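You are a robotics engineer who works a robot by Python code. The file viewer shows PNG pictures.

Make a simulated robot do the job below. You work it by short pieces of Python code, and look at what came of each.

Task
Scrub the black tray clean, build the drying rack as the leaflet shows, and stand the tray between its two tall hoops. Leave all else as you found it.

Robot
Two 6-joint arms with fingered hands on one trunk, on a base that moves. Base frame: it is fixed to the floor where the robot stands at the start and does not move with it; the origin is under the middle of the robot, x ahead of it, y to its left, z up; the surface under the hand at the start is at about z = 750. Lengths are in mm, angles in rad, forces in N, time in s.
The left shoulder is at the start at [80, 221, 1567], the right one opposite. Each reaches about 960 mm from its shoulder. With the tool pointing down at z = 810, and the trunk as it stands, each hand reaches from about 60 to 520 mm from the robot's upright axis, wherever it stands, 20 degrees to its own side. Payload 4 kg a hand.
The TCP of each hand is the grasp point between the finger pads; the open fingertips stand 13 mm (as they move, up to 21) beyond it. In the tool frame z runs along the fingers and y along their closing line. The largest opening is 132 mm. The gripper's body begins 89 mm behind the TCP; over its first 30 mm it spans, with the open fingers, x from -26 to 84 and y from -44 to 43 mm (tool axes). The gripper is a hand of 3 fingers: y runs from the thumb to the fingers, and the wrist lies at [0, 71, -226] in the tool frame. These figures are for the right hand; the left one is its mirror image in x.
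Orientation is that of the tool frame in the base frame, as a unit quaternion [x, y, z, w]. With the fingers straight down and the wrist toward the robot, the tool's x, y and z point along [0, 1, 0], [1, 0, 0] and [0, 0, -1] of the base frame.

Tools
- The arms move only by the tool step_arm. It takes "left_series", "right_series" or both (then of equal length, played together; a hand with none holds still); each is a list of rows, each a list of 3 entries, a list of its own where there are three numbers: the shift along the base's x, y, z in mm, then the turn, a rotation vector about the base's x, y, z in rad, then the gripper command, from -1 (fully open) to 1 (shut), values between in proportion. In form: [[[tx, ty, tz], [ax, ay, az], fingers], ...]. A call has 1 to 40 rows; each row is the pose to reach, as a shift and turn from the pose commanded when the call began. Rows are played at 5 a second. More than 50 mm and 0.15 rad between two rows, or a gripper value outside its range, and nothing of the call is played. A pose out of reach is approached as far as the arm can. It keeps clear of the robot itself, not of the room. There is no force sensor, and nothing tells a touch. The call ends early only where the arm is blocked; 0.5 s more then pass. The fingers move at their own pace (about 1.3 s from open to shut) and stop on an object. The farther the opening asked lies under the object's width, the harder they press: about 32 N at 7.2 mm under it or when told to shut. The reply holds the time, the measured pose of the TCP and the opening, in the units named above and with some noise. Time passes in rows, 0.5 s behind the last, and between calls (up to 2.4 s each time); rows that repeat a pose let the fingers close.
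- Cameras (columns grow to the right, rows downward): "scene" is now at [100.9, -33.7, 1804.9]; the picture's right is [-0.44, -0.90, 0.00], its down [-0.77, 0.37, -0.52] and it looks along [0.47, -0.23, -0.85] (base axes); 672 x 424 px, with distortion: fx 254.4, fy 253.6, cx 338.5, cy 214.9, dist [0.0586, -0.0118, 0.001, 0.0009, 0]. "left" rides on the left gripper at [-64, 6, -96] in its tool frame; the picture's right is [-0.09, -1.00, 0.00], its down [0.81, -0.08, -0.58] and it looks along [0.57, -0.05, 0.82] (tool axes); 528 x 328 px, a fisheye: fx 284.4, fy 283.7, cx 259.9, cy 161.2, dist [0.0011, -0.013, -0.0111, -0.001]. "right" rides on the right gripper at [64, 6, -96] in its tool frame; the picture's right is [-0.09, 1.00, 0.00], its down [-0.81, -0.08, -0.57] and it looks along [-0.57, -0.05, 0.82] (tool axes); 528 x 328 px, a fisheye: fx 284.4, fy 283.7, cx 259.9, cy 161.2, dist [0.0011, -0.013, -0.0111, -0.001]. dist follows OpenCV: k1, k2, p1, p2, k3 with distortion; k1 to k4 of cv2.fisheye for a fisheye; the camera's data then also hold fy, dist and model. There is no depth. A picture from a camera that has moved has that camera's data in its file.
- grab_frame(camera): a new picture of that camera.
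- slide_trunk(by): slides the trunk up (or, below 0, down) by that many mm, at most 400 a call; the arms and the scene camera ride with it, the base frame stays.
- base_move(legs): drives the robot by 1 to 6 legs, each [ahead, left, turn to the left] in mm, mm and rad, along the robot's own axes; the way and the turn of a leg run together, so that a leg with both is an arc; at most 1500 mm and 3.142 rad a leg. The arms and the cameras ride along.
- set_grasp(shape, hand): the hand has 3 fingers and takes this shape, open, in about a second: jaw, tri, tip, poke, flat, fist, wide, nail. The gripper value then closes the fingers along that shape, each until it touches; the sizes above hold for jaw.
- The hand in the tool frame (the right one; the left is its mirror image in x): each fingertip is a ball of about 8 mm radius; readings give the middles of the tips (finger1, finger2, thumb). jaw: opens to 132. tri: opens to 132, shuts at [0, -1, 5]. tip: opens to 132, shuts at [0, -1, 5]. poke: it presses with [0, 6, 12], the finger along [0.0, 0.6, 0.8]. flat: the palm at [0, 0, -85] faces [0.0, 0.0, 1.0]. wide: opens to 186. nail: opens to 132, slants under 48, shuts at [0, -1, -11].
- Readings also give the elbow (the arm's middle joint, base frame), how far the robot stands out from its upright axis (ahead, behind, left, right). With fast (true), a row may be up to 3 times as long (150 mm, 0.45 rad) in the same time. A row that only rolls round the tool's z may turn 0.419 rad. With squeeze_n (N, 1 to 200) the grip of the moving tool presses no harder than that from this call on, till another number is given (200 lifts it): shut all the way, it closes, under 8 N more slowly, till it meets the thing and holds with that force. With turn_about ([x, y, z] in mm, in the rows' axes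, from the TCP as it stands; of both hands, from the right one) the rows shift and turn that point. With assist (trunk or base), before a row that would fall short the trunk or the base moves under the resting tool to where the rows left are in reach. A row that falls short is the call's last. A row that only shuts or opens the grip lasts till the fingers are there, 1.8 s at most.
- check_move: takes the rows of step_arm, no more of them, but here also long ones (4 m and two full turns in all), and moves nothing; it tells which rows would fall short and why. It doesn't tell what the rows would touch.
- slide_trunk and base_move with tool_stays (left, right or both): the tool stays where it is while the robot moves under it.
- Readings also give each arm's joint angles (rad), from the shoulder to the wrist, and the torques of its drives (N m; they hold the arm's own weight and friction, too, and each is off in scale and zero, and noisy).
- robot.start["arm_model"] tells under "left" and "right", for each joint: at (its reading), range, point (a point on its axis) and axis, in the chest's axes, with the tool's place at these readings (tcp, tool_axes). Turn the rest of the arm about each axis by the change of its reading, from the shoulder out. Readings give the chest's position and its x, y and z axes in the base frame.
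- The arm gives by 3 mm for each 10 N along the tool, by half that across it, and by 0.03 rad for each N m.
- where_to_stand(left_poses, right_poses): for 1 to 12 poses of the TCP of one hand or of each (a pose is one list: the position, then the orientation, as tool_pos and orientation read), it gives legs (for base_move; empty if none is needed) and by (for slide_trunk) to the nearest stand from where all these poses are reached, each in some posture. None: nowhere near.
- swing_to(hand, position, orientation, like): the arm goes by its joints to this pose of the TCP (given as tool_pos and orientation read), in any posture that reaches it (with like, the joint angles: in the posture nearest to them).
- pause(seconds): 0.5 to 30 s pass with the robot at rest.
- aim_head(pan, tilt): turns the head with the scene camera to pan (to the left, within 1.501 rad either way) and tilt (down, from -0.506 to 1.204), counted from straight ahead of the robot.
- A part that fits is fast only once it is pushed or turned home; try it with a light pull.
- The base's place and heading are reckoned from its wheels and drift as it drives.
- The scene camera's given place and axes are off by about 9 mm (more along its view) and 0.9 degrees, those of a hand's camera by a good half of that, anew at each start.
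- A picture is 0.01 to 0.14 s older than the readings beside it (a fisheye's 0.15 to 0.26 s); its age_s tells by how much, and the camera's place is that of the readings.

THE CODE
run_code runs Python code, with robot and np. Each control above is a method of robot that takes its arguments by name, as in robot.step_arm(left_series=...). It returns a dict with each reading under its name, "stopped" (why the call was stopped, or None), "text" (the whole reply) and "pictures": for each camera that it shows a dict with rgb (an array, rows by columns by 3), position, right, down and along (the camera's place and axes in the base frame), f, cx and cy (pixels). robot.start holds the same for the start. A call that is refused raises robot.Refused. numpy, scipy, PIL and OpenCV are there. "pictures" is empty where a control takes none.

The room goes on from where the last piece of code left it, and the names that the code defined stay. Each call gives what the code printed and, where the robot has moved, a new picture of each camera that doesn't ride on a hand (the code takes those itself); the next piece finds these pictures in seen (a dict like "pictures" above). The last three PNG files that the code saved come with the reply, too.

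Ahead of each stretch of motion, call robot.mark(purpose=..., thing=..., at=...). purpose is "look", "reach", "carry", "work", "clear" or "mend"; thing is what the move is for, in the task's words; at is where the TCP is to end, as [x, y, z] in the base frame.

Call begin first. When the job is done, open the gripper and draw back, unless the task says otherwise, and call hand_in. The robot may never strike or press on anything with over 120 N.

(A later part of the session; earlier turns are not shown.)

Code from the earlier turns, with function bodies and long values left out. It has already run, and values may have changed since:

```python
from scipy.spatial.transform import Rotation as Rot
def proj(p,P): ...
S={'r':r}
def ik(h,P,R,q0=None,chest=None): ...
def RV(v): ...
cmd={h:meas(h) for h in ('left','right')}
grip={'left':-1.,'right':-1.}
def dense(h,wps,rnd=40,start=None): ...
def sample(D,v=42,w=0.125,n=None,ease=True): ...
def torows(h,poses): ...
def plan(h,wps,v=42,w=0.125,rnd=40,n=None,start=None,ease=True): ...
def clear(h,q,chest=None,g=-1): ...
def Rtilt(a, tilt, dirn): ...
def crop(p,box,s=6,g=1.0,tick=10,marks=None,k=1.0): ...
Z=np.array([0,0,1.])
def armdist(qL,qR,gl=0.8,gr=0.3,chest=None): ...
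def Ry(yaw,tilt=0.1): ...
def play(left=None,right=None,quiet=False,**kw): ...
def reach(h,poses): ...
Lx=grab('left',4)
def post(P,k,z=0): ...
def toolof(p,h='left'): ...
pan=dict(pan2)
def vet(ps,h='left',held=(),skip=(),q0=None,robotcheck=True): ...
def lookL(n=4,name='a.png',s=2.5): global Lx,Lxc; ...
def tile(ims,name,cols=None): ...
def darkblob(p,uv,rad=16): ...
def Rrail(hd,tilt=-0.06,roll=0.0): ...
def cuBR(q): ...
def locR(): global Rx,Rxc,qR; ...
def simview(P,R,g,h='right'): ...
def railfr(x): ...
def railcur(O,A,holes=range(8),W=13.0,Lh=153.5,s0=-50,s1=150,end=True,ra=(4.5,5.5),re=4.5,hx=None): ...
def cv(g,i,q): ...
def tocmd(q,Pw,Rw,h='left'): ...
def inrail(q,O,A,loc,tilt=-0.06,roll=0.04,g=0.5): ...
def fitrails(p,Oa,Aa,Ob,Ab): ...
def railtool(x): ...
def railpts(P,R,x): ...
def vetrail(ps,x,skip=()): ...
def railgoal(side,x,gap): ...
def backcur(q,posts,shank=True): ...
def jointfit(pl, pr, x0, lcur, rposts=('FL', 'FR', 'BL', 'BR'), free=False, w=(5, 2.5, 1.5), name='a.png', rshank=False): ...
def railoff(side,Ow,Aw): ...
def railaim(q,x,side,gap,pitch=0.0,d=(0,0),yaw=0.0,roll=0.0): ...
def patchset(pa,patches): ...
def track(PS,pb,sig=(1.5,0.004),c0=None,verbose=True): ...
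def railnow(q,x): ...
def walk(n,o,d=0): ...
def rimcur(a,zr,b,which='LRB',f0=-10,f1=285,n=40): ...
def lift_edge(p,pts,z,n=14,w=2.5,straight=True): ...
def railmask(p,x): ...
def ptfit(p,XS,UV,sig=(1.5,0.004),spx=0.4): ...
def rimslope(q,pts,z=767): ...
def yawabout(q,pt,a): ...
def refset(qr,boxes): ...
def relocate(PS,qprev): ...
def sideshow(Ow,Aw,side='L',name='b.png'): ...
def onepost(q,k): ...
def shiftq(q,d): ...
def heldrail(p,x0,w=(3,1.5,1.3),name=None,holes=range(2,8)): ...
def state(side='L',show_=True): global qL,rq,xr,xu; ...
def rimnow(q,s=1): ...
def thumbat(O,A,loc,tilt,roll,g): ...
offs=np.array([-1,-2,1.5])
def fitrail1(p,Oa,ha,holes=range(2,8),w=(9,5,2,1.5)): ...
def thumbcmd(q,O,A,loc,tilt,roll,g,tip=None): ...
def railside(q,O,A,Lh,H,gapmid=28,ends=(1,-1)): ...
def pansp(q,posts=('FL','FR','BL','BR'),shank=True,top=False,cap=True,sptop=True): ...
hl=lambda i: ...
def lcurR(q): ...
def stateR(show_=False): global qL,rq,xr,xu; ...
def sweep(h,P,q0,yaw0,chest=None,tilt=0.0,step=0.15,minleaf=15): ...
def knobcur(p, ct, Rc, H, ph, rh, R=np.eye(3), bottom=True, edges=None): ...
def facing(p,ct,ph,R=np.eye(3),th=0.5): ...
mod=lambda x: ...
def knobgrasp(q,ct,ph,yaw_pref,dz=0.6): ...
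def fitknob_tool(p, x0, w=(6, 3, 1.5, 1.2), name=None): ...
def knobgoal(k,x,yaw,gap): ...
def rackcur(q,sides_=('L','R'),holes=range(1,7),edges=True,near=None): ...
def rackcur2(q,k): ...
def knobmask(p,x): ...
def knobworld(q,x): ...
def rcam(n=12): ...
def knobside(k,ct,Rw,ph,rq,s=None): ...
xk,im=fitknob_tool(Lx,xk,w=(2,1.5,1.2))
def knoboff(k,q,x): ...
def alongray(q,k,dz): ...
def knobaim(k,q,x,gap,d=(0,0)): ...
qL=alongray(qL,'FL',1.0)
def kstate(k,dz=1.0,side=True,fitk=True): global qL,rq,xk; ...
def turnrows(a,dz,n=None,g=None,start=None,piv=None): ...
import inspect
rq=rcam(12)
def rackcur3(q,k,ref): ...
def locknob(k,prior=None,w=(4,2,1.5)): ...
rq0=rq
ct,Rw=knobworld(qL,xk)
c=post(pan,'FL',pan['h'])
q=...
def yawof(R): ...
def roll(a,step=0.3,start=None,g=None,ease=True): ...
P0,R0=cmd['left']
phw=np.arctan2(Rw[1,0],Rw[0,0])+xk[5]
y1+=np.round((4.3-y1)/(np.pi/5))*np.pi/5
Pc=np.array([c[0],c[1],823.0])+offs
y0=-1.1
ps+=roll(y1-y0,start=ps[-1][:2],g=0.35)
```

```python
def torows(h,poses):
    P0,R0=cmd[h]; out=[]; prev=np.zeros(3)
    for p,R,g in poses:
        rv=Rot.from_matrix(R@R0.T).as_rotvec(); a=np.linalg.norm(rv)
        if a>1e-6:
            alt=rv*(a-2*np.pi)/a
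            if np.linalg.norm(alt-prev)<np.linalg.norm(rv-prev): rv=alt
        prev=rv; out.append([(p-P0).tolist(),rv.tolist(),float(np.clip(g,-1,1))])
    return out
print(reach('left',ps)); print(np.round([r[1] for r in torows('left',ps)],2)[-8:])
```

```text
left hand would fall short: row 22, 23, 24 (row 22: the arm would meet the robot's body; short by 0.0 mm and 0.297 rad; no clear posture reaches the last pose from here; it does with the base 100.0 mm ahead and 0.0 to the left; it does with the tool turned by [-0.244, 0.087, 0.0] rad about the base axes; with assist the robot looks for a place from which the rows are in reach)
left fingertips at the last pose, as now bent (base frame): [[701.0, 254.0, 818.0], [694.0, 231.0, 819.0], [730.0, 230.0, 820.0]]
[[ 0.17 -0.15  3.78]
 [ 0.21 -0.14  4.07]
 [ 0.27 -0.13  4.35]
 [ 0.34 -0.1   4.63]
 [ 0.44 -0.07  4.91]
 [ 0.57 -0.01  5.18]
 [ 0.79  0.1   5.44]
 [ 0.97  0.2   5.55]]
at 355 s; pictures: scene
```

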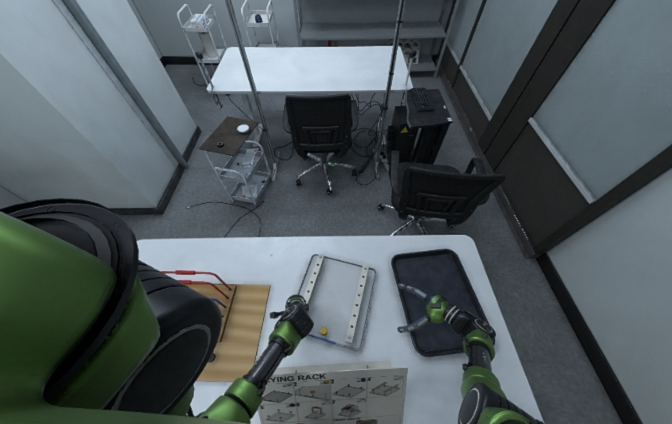

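```python
y1-=np.pi/5
ps=[(P0+Z*4,R0,0.8),(P0+Z*4.5,R0,0.35)]+plan('left',[(Pc,Ry(y0,0),0.35)],start=(P0+Z*4.5,R0,0.35),ease=False)
ps+=roll(y1-y0,start=ps[-1][:2],g=0.35)
if vet(ps,skip=('postFL','railL')):
    robot.mark(purpose='reach',thing='knob',at=Pc.tolist()); play(left=ps); lookL(8)
    rq=rcam(12); u,v=proj(rq,post(pan,'FL')+Z*58)[0]
    tile([crop(Lx,(130,60,400,300),3.5,.85,20),crop(rq,(u-24,v-22,u+24,v+22),19,.7,5)],'a.png',2)
```

```text
left rows 21 worst err 0.0 max jump 0.24 end [ 0.54 -0.47  0.    1.61  0.78 -1.06  1.5 ] min [-0.19 -0.52  0.    1.43 -0.79 -1.91 -2.08] max [ 0.56 -0.22  0.    1.63  0.78 -0.74  1.5 ]
  leaf 41 arms 268 {} left hand would fall short: row 21 (row 21: the arm would meet the robot's body; short by 0.0 mm and 0.087 rad; no clear posture reaches the last pose from here; it does with the base 100.0 mm ahead and 0.0 to the left; it does wi
at 355 s; pictures: scene
```

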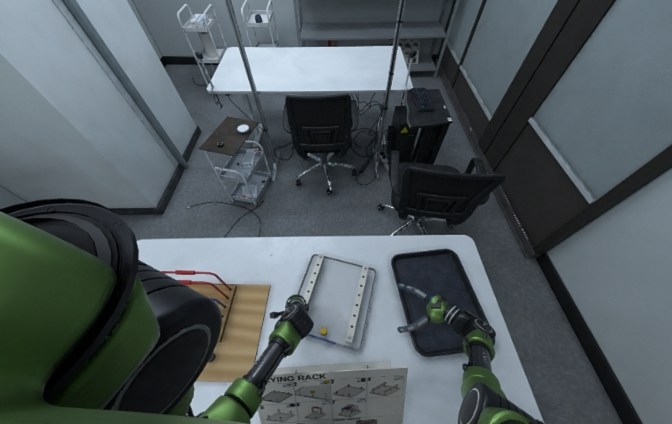

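```python
y1-=np.pi/5
ps=[(P0+Z*4,R0,0.8),(P0+Z*4.5,R0,0.35)]+plan('left',[(Pc,Ry(y0,0),0.35)],start=(P0+Z*4.5,R0,0.35),ease=False)
ps+=roll(y1-y0,start=ps[-1][:2],g=0.35)
if vet(ps,skip=('postFL','railL')):
    robot.mark(purpose='reach',thing='knob',at=Pc.tolist()); play(left=ps); lookL(8)
    rq=rcam(12); u,v=proj(rq,post(pan,'FL')+Z*58)[0]
    tile([crop(Lx,(130,60,400,300),3.5,.85,20),crop(rq,(u-24,v-22,u+24,v+22),19,.7,5)],'a.png',2)
```

```text
left rows 19 worst err 0.0 max jump 0.24 end [ 0.54 -0.36  0.    1.54  0.66 -1.47  1.08] min [-0.19 -0.52  0.    1.43 -0.79 -1.91 -2.08] max [ 0.54 -0.22  0.    1.63  0.66 -0.74  1.08]
  leaf 41 arms 268 {} every row is in reach
left t 360.2 pos [713.9 236.9 823. ] err [-0.5   2.81 -1.5 ] rot [-0.002, 0.01, 0.0] gap 44.1 q [ 0.55 -0.36  0.    1.54  0.66 -1.48  1.07] tq [ 0.17  0.51  0.56  4.44  0.56 -0.15 -0.02]
cam-cmd [ 1.33  2.13 -1.99] [[-11.7, 28.9, 5.5], [12.0, 30.0, 4.6], [0.2, -30.2, 3.9]] 44.1
at 360 s; pictures: scene, a.png
```

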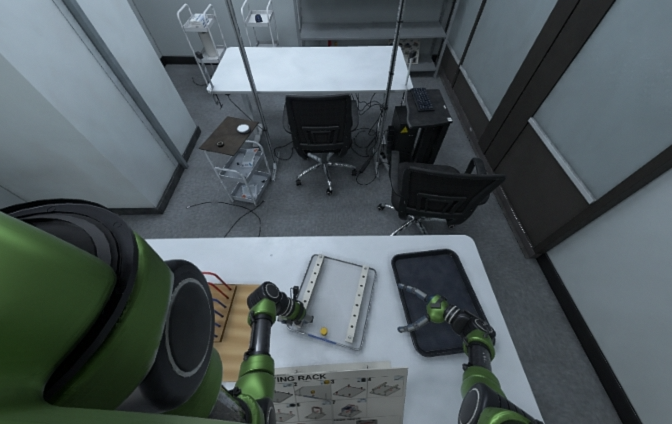

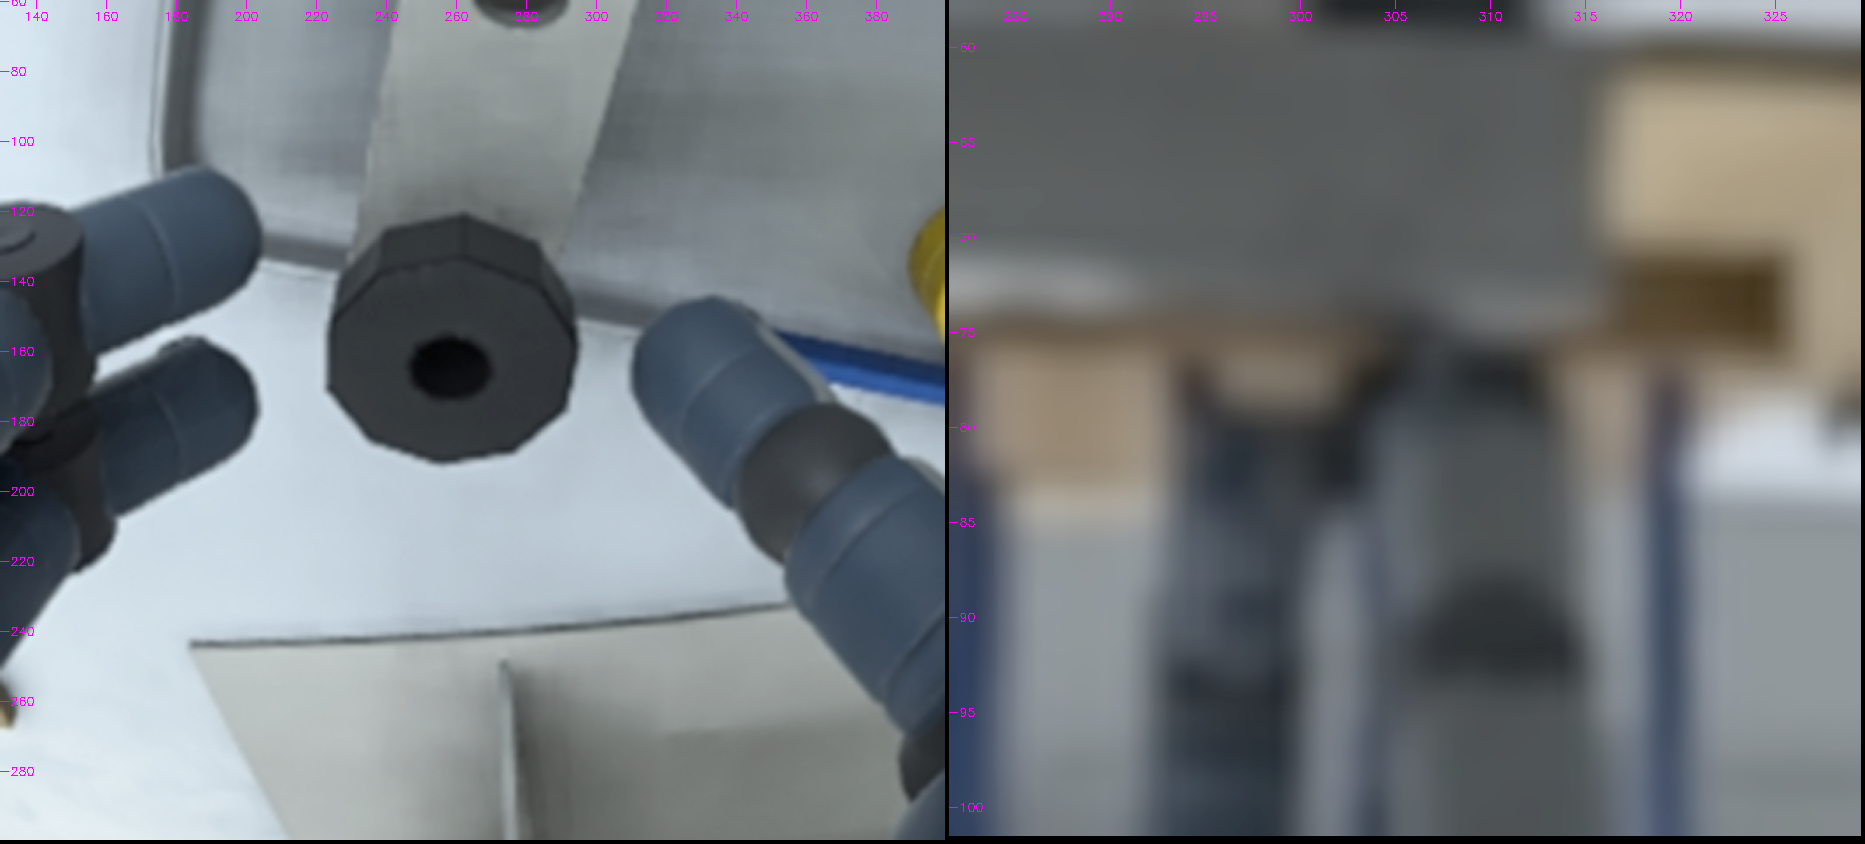

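```python
xk,im=fitknob_tool(Lx,[0,-1.5,1,0,0,1.88],w=(6,3,1.5,1.2)); qL,mk=locknob('FL'); o=knoboff('FL',qL,xk)
u,v=proj(qL,post(pan,'FL',50))[0]
tile([crop(qL,(0,0,528,328),2,.9,20,marks=mk),im],'a.png',2); print(toolof(qL)[0]-cmd['left'][0])
```

```text
knob in tool [0.15, -1.49, -0.58] [0.041, -0.038, 1.901] rms 0.23
rms 0.76 n [41]
corr [-2.26  0.13 -3.47] [0.0008, 0.0004, 0.0016]
knob bottom - post top (fwd,left,up) [ -1.41  -2.17 -10.83] up [-0.036, 0.038, 0.999]
[-0.97  2.22 -5.44]
at 360 s; pictures: a.png
```

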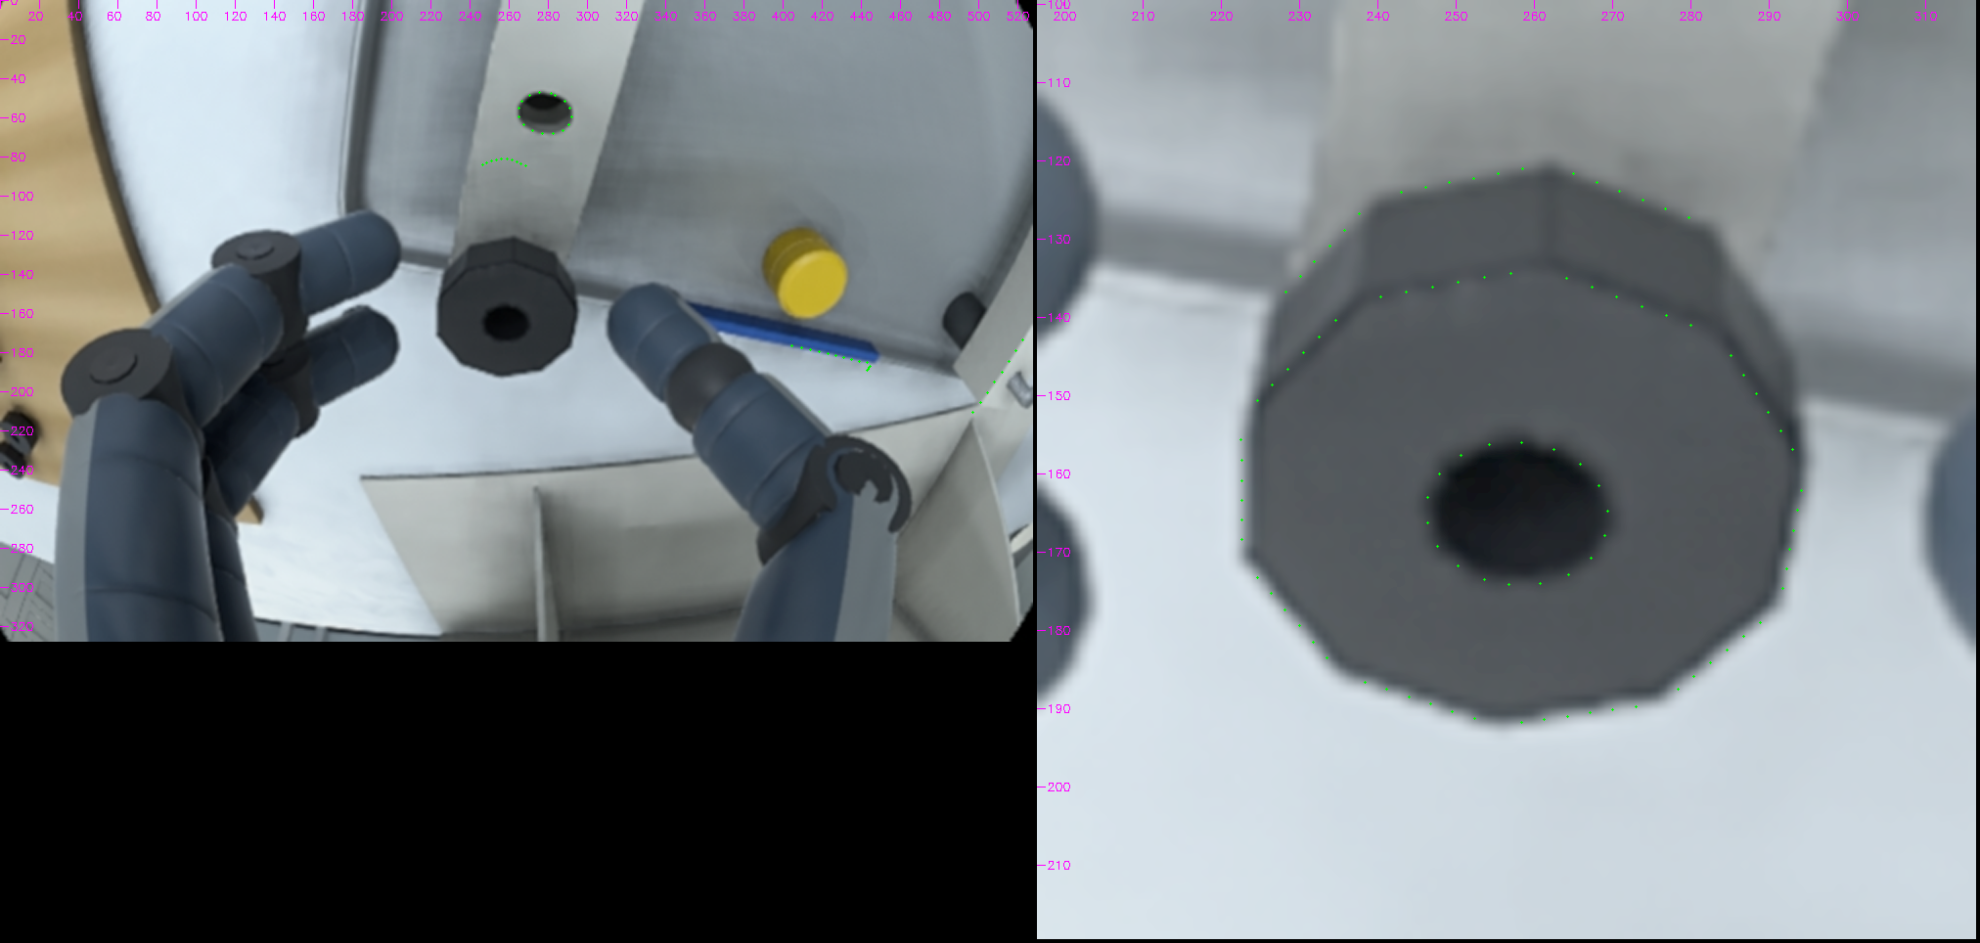

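```python
def orbit(ax,ya,yb,dz,g=0.8,step=0.145,ky=1.3,ease=True):
    a=yb-ya; n=max(1,int(np.ceil(abs(a)/step+(0.9 if ease else 0)))); wt=np.ones(n)
    if ease and n>=3: wt[0]=.6; wt[-1]=.5
    return [(ax+Z*dz*t-Ry(ya+a*t,0)@np.array([0,ky,0]),Ry(ya+a*t,0),g) for t in np.cumsum(wt)/wt.sum()]
P0,R0=cmd['left']; ax=P0+R0@np.array([0.15,-1.2,0]); ax[2]=P0[2]+0.3; print(ax,y1)
Pg=ax-R0@np.array([0,1.3,0])
robot.mark(purpose='reach',thing='knob',at=Pg.tolist())
play(left=[(Pg,R0,0.55),(Pg,R0,0.8),(Pg,R0,0.8)],squeeze_n=10); lookL(8,name=None); xk,im0=fitknob_tool(Lx,xk,w=(6,3,1.5,1.2)); La=Lxc; ra=rcam(12)
ps=orbit(ax-Z*1.0,y1,y1-2.2,-1.5,step=0.29)
if vet(ps,skip=('postFL','railL')):
    robot.mark(purpose='work',thing='knob',at=ps[-1][0].tolist())
    try: play(left=ps)
    except robot.Refused as e:
        print('refused',e); ps=orbit(ax-Z*1.0,y1,y1-2.2,-1.5); play(left=ps)
    lookL(8,name=None); xk,im=fitknob_tool(Lx,xk,w=(6,3,1.5,1.2)); rq=rcam(12); u,v=proj(rq,post(pan,'FL')+Z*58)[0]
    tile([im0,im,crop(ra,(u-24,v-22,u+24,v+22),19,.7,5),crop(rq,(u-24,v-22,u+24,v+22),19,.7,5)],'a.png',2)
```

```text
[714.19 232.9  824.8 ] 3.091596039884113
left t 361.4 pos [712.8 232.6 823.2] err [-1.33  1.   -1.6 ] rot [0.0, 0.008, -0.002] gap 21.8 q [ 0.53 -0.37  0.    1.54  0.66 -1.46  1.08] tq [ 0.29  0.71  0.56  4.79  0.56 -0.18 -0.14]
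cam-cmd [ 0.86  2.54 -2.4 ] [[-11.9, 19.0, 4.6], [11.4, 18.6, 5.1], [0.2, -18.1, 4.5]] 21.8
knob in tool [0.32, 1.58, -0.56] [0.038, -0.033, 1.874] rms 0.28
left rows 9 worst err 0.0 max jump 0.2 end [ 0.02 -0.24  0.    1.44 -0.28 -1.84 -0.42] min [ 0.02 -0.34  0.    1.42 -0.28 -1.9  -0.42] max [ 0.5  -0.22  0.    1.52  0.62 -1.54  0.99]
  leaf 62 arms 266 {} every row is in reach
left t 363.8 pos [712.  238.  822.6] err [-1.18  4.28  0.3 ] rot [0.003, 0.004, 0.008] gap 21.9 q [ 0.03 -0.25  0.    1.45 -0.29 -1.84 -0.42] tq [-1.51  2.3   0.65  4.4   1.12  0.08 -0.37]
cam-cmd [ 1.89  2.98 -1.83] [[-12.1, 17.9, 4.8], [11.9, 17.4, 5.2], [0.0, -19.5, 3.3]] 21.9
knob in tool [1.41, 0.79, 0.13] [0.018, -0.006, 1.901] rms 0.32
at 364 s; pictures: scene, a.png
```

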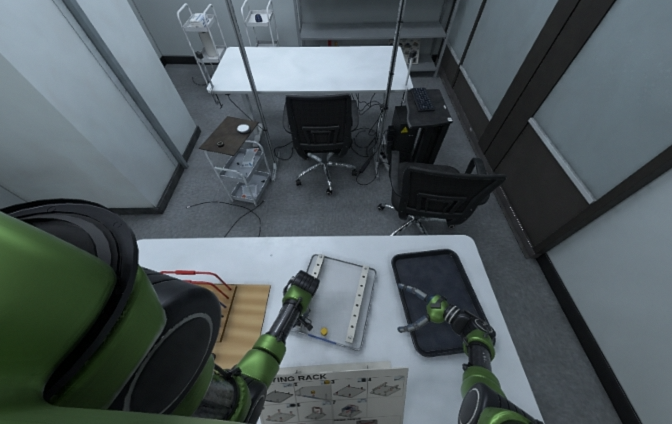

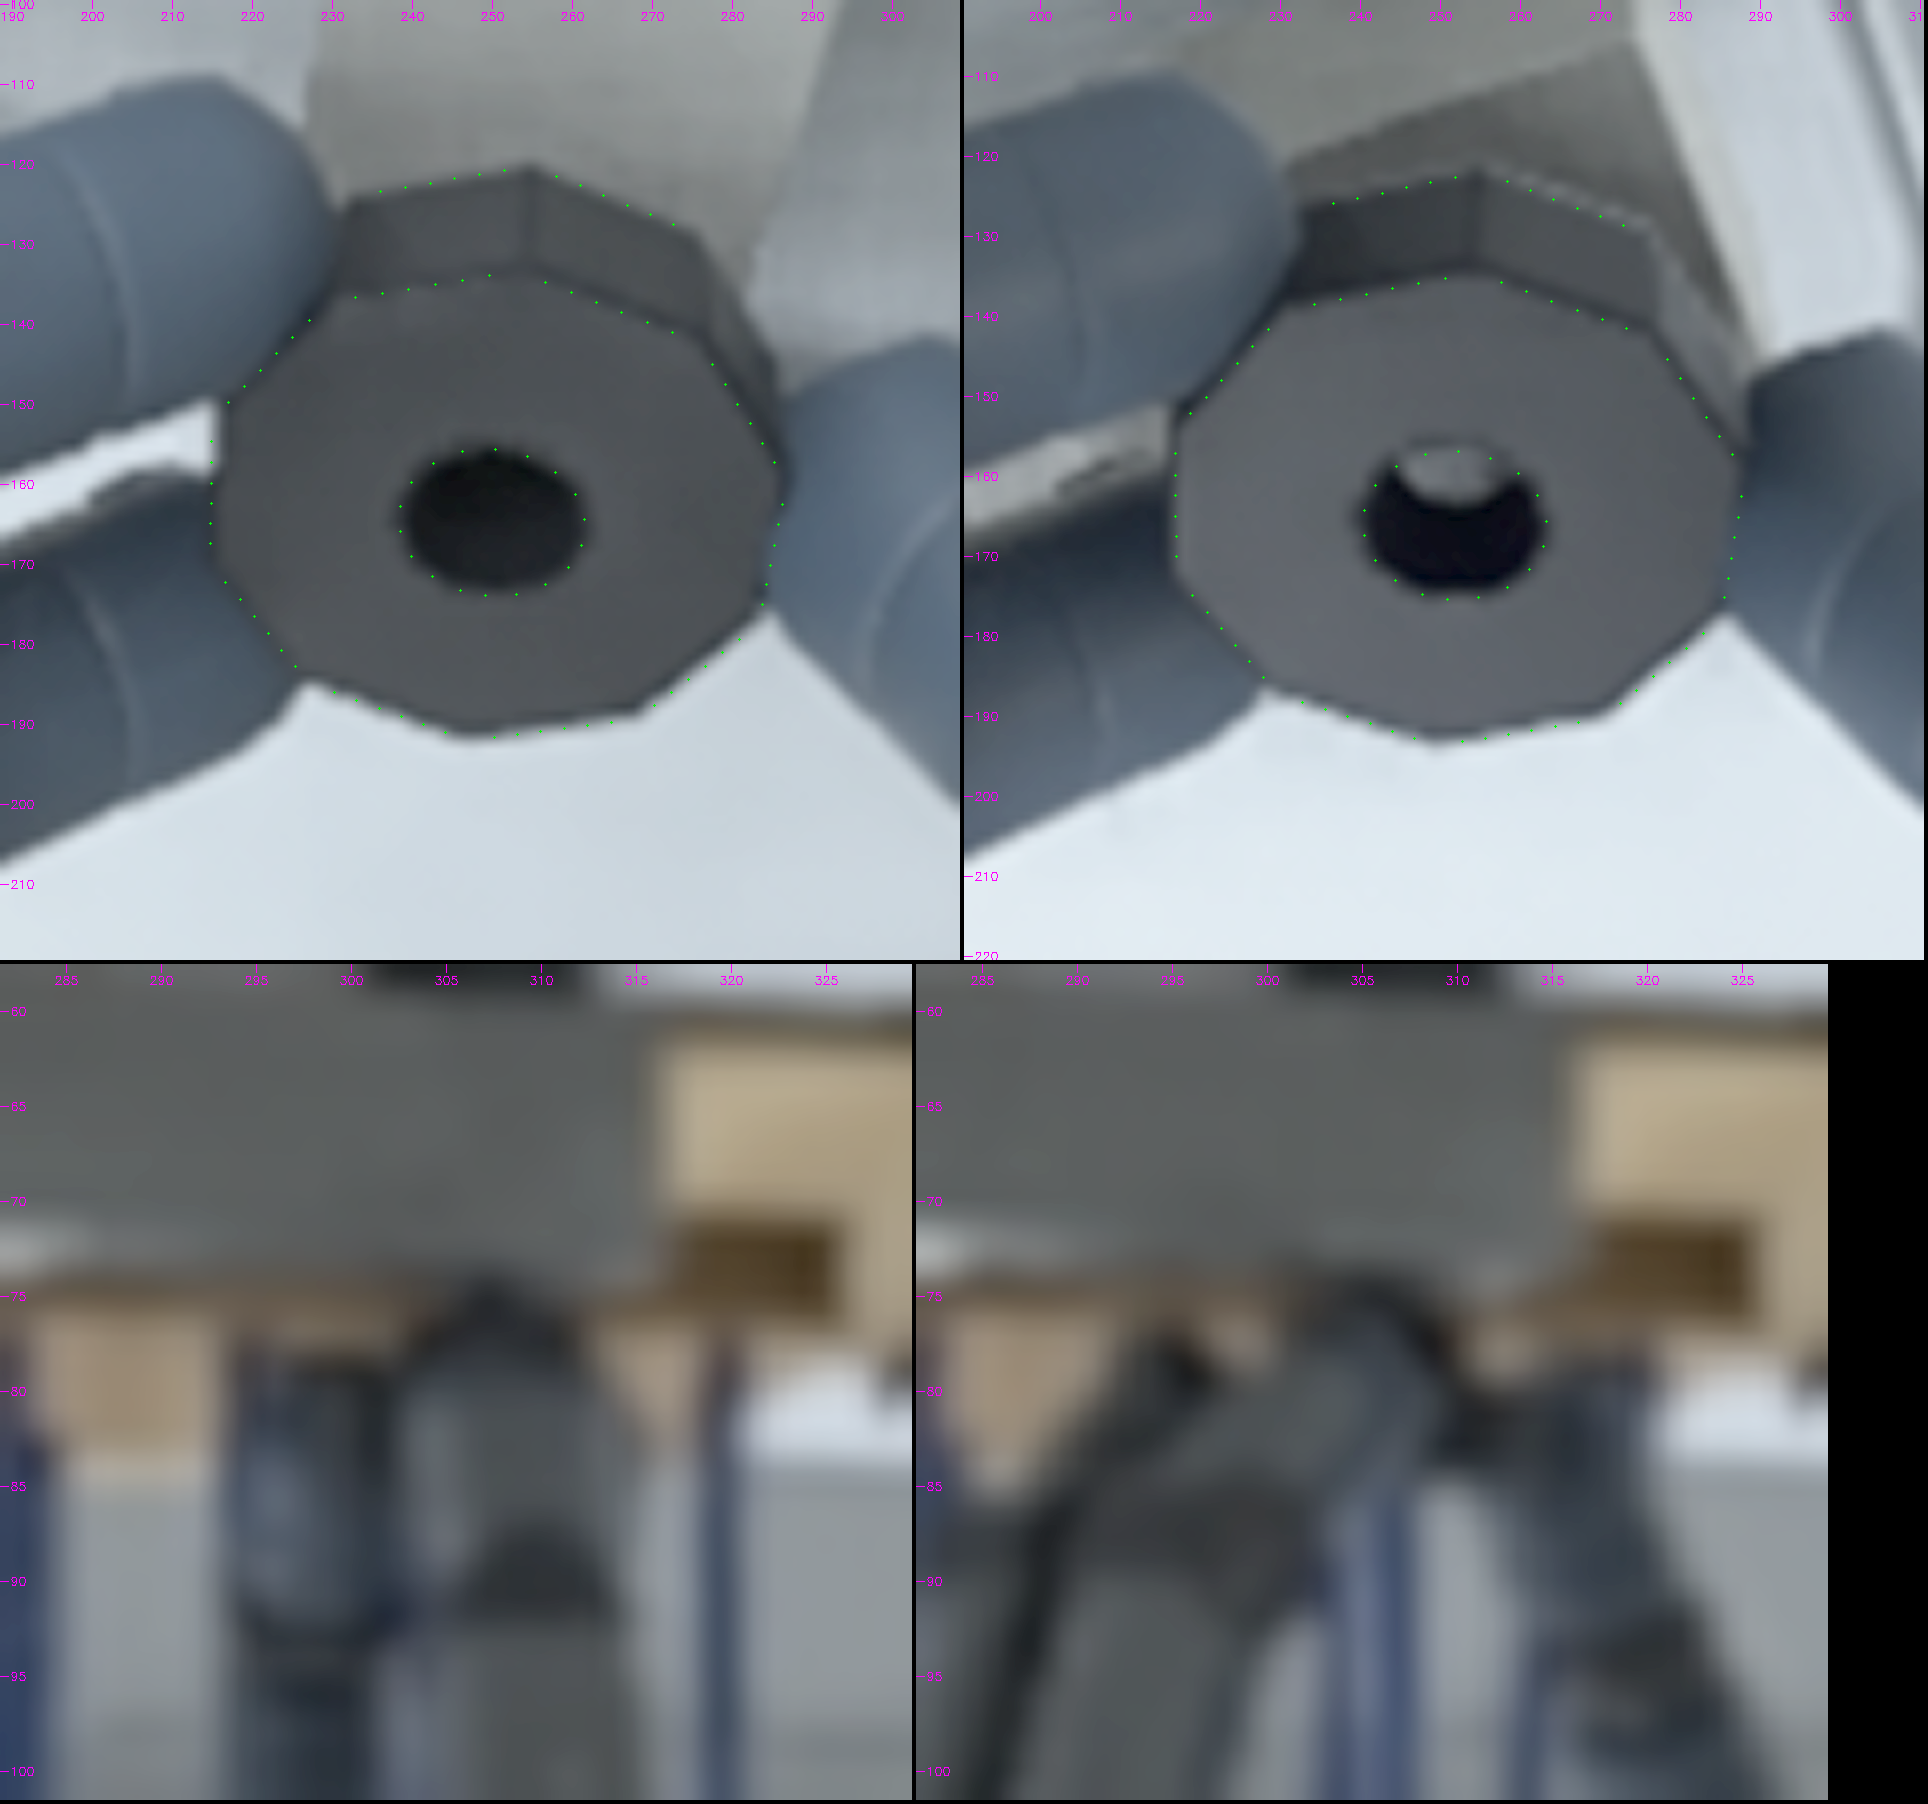

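```python
ax2=ax+np.array([0.3,0.8,-2.5])
ps=orbit(ax2,y1-2.2,-1.3,-1.5,step=0.29)
if vet(ps,skip=('postFL','railL')):
    robot.mark(purpose='work',thing='knob',at=ps[-1][0].tolist()); play(left=ps)
    lookL(8,name=None); im0=im; xk,im=fitknob_tool(Lx,xk,w=(6,3,1.5,1.2)); rq=rcam(12); u,v=proj(rq,post(pan,'FL')+Z*58)[0]
    tile([im0,im,crop(rq0,(u-24,v-22,u+24,v+22),19,.7,5),crop(rq,(u-24,v-22,u+24,v+22),19,.7,5)],'a.png',2)
```

```text
left rows 9 worst err 0.0 max jump 0.29 end [-0.02 -0.53  0.    1.62 -0.67 -0.58 -2.11] min [-0.2  -0.53  0.    1.45 -0.8  -1.8  -2.11] max [-0.02 -0.25  0.    1.62 -0.36 -0.58 -0.53]
  leaf 38 arms 268 {} every row is in reach
left t 366.2 pos [716.  236.  820.9] err [0.25 1.95 0.1 ] rot [-0.002, 0.004, 0.003] gap 21.8 q [ 0.01 -0.53  0.    1.62 -0.65 -0.56 -2.15] tq [ 0.52 -2.03  0.59  3.81 -0.53  0.05 -0.2 ]
cam-cmd [2.43 0.69 0.61] [[-12.2, 18.5, 5.3], [12.2, 16.9, 5.0], [0.0, -19.5, 3.3]] 21.8
knob in tool [-0.49, 1.18, -1.58] [0.011, 0.035, 1.955] rms 0.29
at 366 s; pictures: scene, a.png
```

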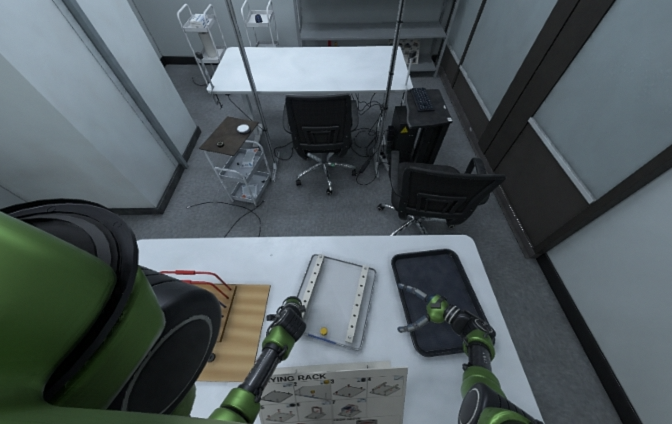

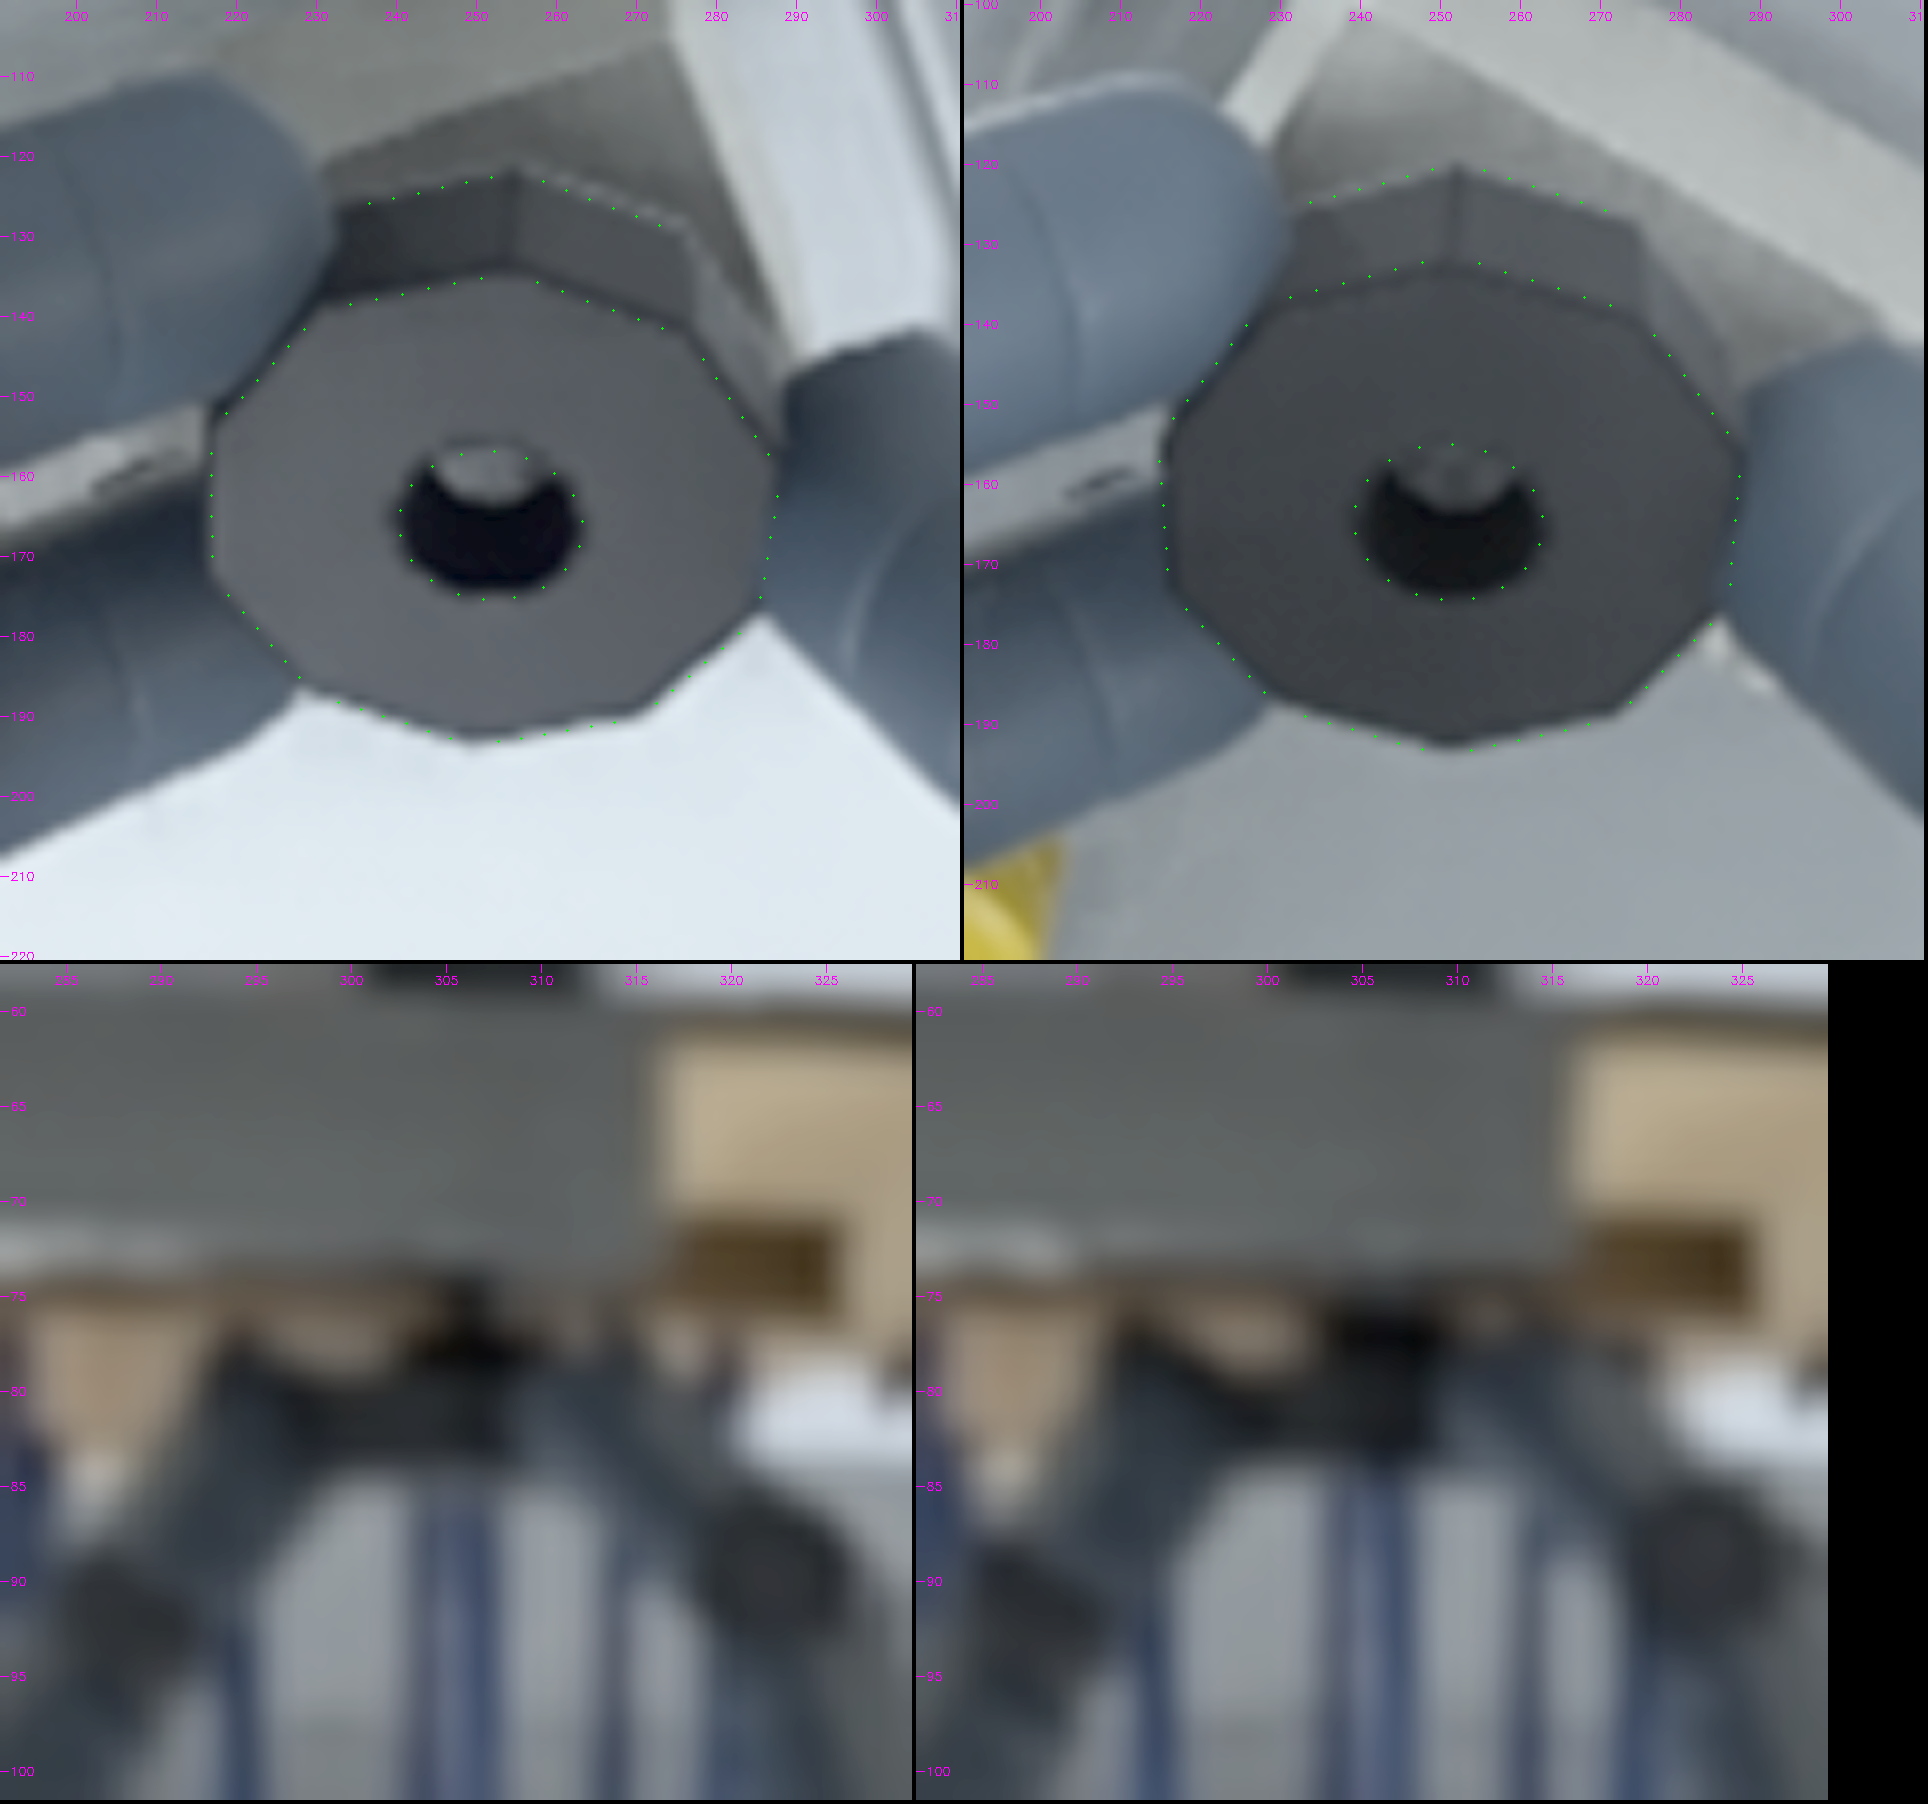

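```python
def prof(p,u0,u1,v0,v1): return (p['rgb'][v0:v1,u0:u1].astype(float)).mean(2).mean(1)
for nm,p in (('before',rq0),('now',rq)):
    a=prof(p,300,303,70,90); b=prof(p,305,308,68,90); print(nm,np.round(a).astype(int).tolist()); print('   hub',np.round(b).astype(int).tolist())
    a=prof(p,300,303,80,89); lo,hi=a[:2].mean(),a[-2:].mean(); print('  top edge v',round(80+((hi-a)/(hi-lo)).sum()-0.5,2),'proj of z=822:',proj(p,np.r_[c[:2],822.]),proj(p,np.r_[c[:2],803.7]))
    a=prof(p,282,288,54,66); print('  ref',np.round(a).astype(int).tolist())
```

```text
before [67, 68, 65, 55, 45, 48, 56, 62, 57, 40, 25, 21, 21, 24, 45, 80, 109, 121, 123, 122]
   hub [64, 64, 63, 65, 67, 54, 31, 20, 18, 9, 4, 9, 15, 17, 17, 22, 38, 53, 58, 56, 55, 57]
  top edge v 84.84 proj of z=822: [[306.64  84.05]] [[306.72  73.7 ]]
  ref [81, 73, 82, 90, 84, 68, 61, 61, 61, 62, 63, 64]
now [66, 67, 65, 56, 45, 43, 53, 61, 54, 36, 22, 18, 19, 31, 62, 97, 119, 123, 122, 121]
   hub [64, 64, 62, 65, 67, 59, 40, 26, 12, 5, 7, 11, 14, 14, 14, 17, 30, 45, 56, 59, 61, 64]
  top edge v 84.29 proj of z=822: [[306.42  83.91]] [[306.49  73.56]]
  ref [77, 72, 80, 88, 84, 68, 60, 60, 61, 62, 63, 64]
at 366 s; pictures: none, as the robot has not moved
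```

```python
def regrip(ax,ya,yb,yc,dz=-1.5,step=0.3,gopen=0.4,ky=1.3,up=0.0):
    # now at yaw ya, holding; open, swing back to yb, shut, turn to yc
    f=lambda y,z=0:ax+Z*z-Ry(y,0)@np.array([0,ky,0])
    ps=[(f(ya,up),Ry(ya,0),gopen)]+orbit(ax+Z*up,ya,yb,-up,g=gopen,step=step,ky=ky)
    ps+=[(f(yb),Ry(yb,0),0.8)]
    return ps+orbit(ax,yb,yc,dz,step=step,ky=ky)
def sidez(k,p,du=(-6,-3)):
    cc=post(pan,k,pan['h']); u,v=proj(p,cc+Z*3)[0]; u=int(round(u)); v=int(round(v))
    a=prof(p,u+du[0],u+du[1],v-3,v+7); lo,hi=a[:2].mean(),a[-2:].mean(); ve=v-3+((hi-a)/(hi-lo)).sum()-0.5
    v0,v1=proj(p,np.array([cc,cc+Z*10]))[:,1]; z=cc[2]+10*(ve-v0)/(v1-v0); print('edge v',round(ve,2),'top z',round(z,2),np.round(a).astype(int).tolist()); return z
sidez('FL',rq0); sidez('FL',rq); rq1=rq
ax=np.array([714.4,233.4,824.0]); yb=-1.3+(xk[5]-1.885)+7*np.pi/5
ps=regrip(ax,-1.3,yb,-1.3,dz=-2); print(len(ps))
if vet(ps,skip=('postFL','railL')):
    robot.mark(purpose='work',thing='knob',at=ps[-1][0].tolist()); play(left=ps)
    lookL(8,name=None); im0=im; xk,im=fitknob_tool(Lx,xk,w=(6,3,1.5,1.2)); rq=rcam(12); u,v=proj(rq,post(pan,'FL')+Z*58)[0]; sidez('FL',rq)
    tile([im0,im,crop(rq1,(u-24,v-22,u+24,v+22),19,.7,5),crop(rq,(u-24,v-22,u+24,v+22),19,.7,5)],'a.png',2)
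```

```text
edge v 84.69 top z 823.13 [23, 22, 22, 25, 44, 75, 100, 108, 108, 107]
edge v 84.24 top z 822.58 [22, 18, 19, 31, 62, 97, 119, 123, 122, 121]
34
left rows 34 worst err 0.0 max jump 0.31 end [-0.02 -0.53  0.    1.62 -0.66 -0.58 -2.12] min [-0.2  -0.53  0.    1.42 -0.79 -1.91 -2.13] max [ 0.52 -0.21  0.    1.63  0.69 -0.58  1.14]
  leaf 39 arms 265 {} every row is in reach
left t 374.8 pos [715.7 236.7 820.6] err [ 0.05  2.95 -1.4 ] rot [-0.003, 0.002, 0.003] gap 22.7 q [ 0.01 -0.53  0.    1.63 -0.65 -0.56 -2.15] tq [-0.13 -1.86  0.6   4.   -0.11  0.08 -0.04]
cam-cmd [ 1.78  3.12 -1.58] [[-11.6, 18.3, 5.1], [11.8, 16.5, 3.2], [-0.1, -17.1, 3.3]] 22.7
knob in tool [1.18, 0.72, 0.36] [0.017, 0.042, 1.94] rms 0.3
edge v 83.97 top z 822.1 [20, 20, 21, 39, 73, 103, 119, 123, 122, 121]
at 375 s; pictures: scene, a.png
```

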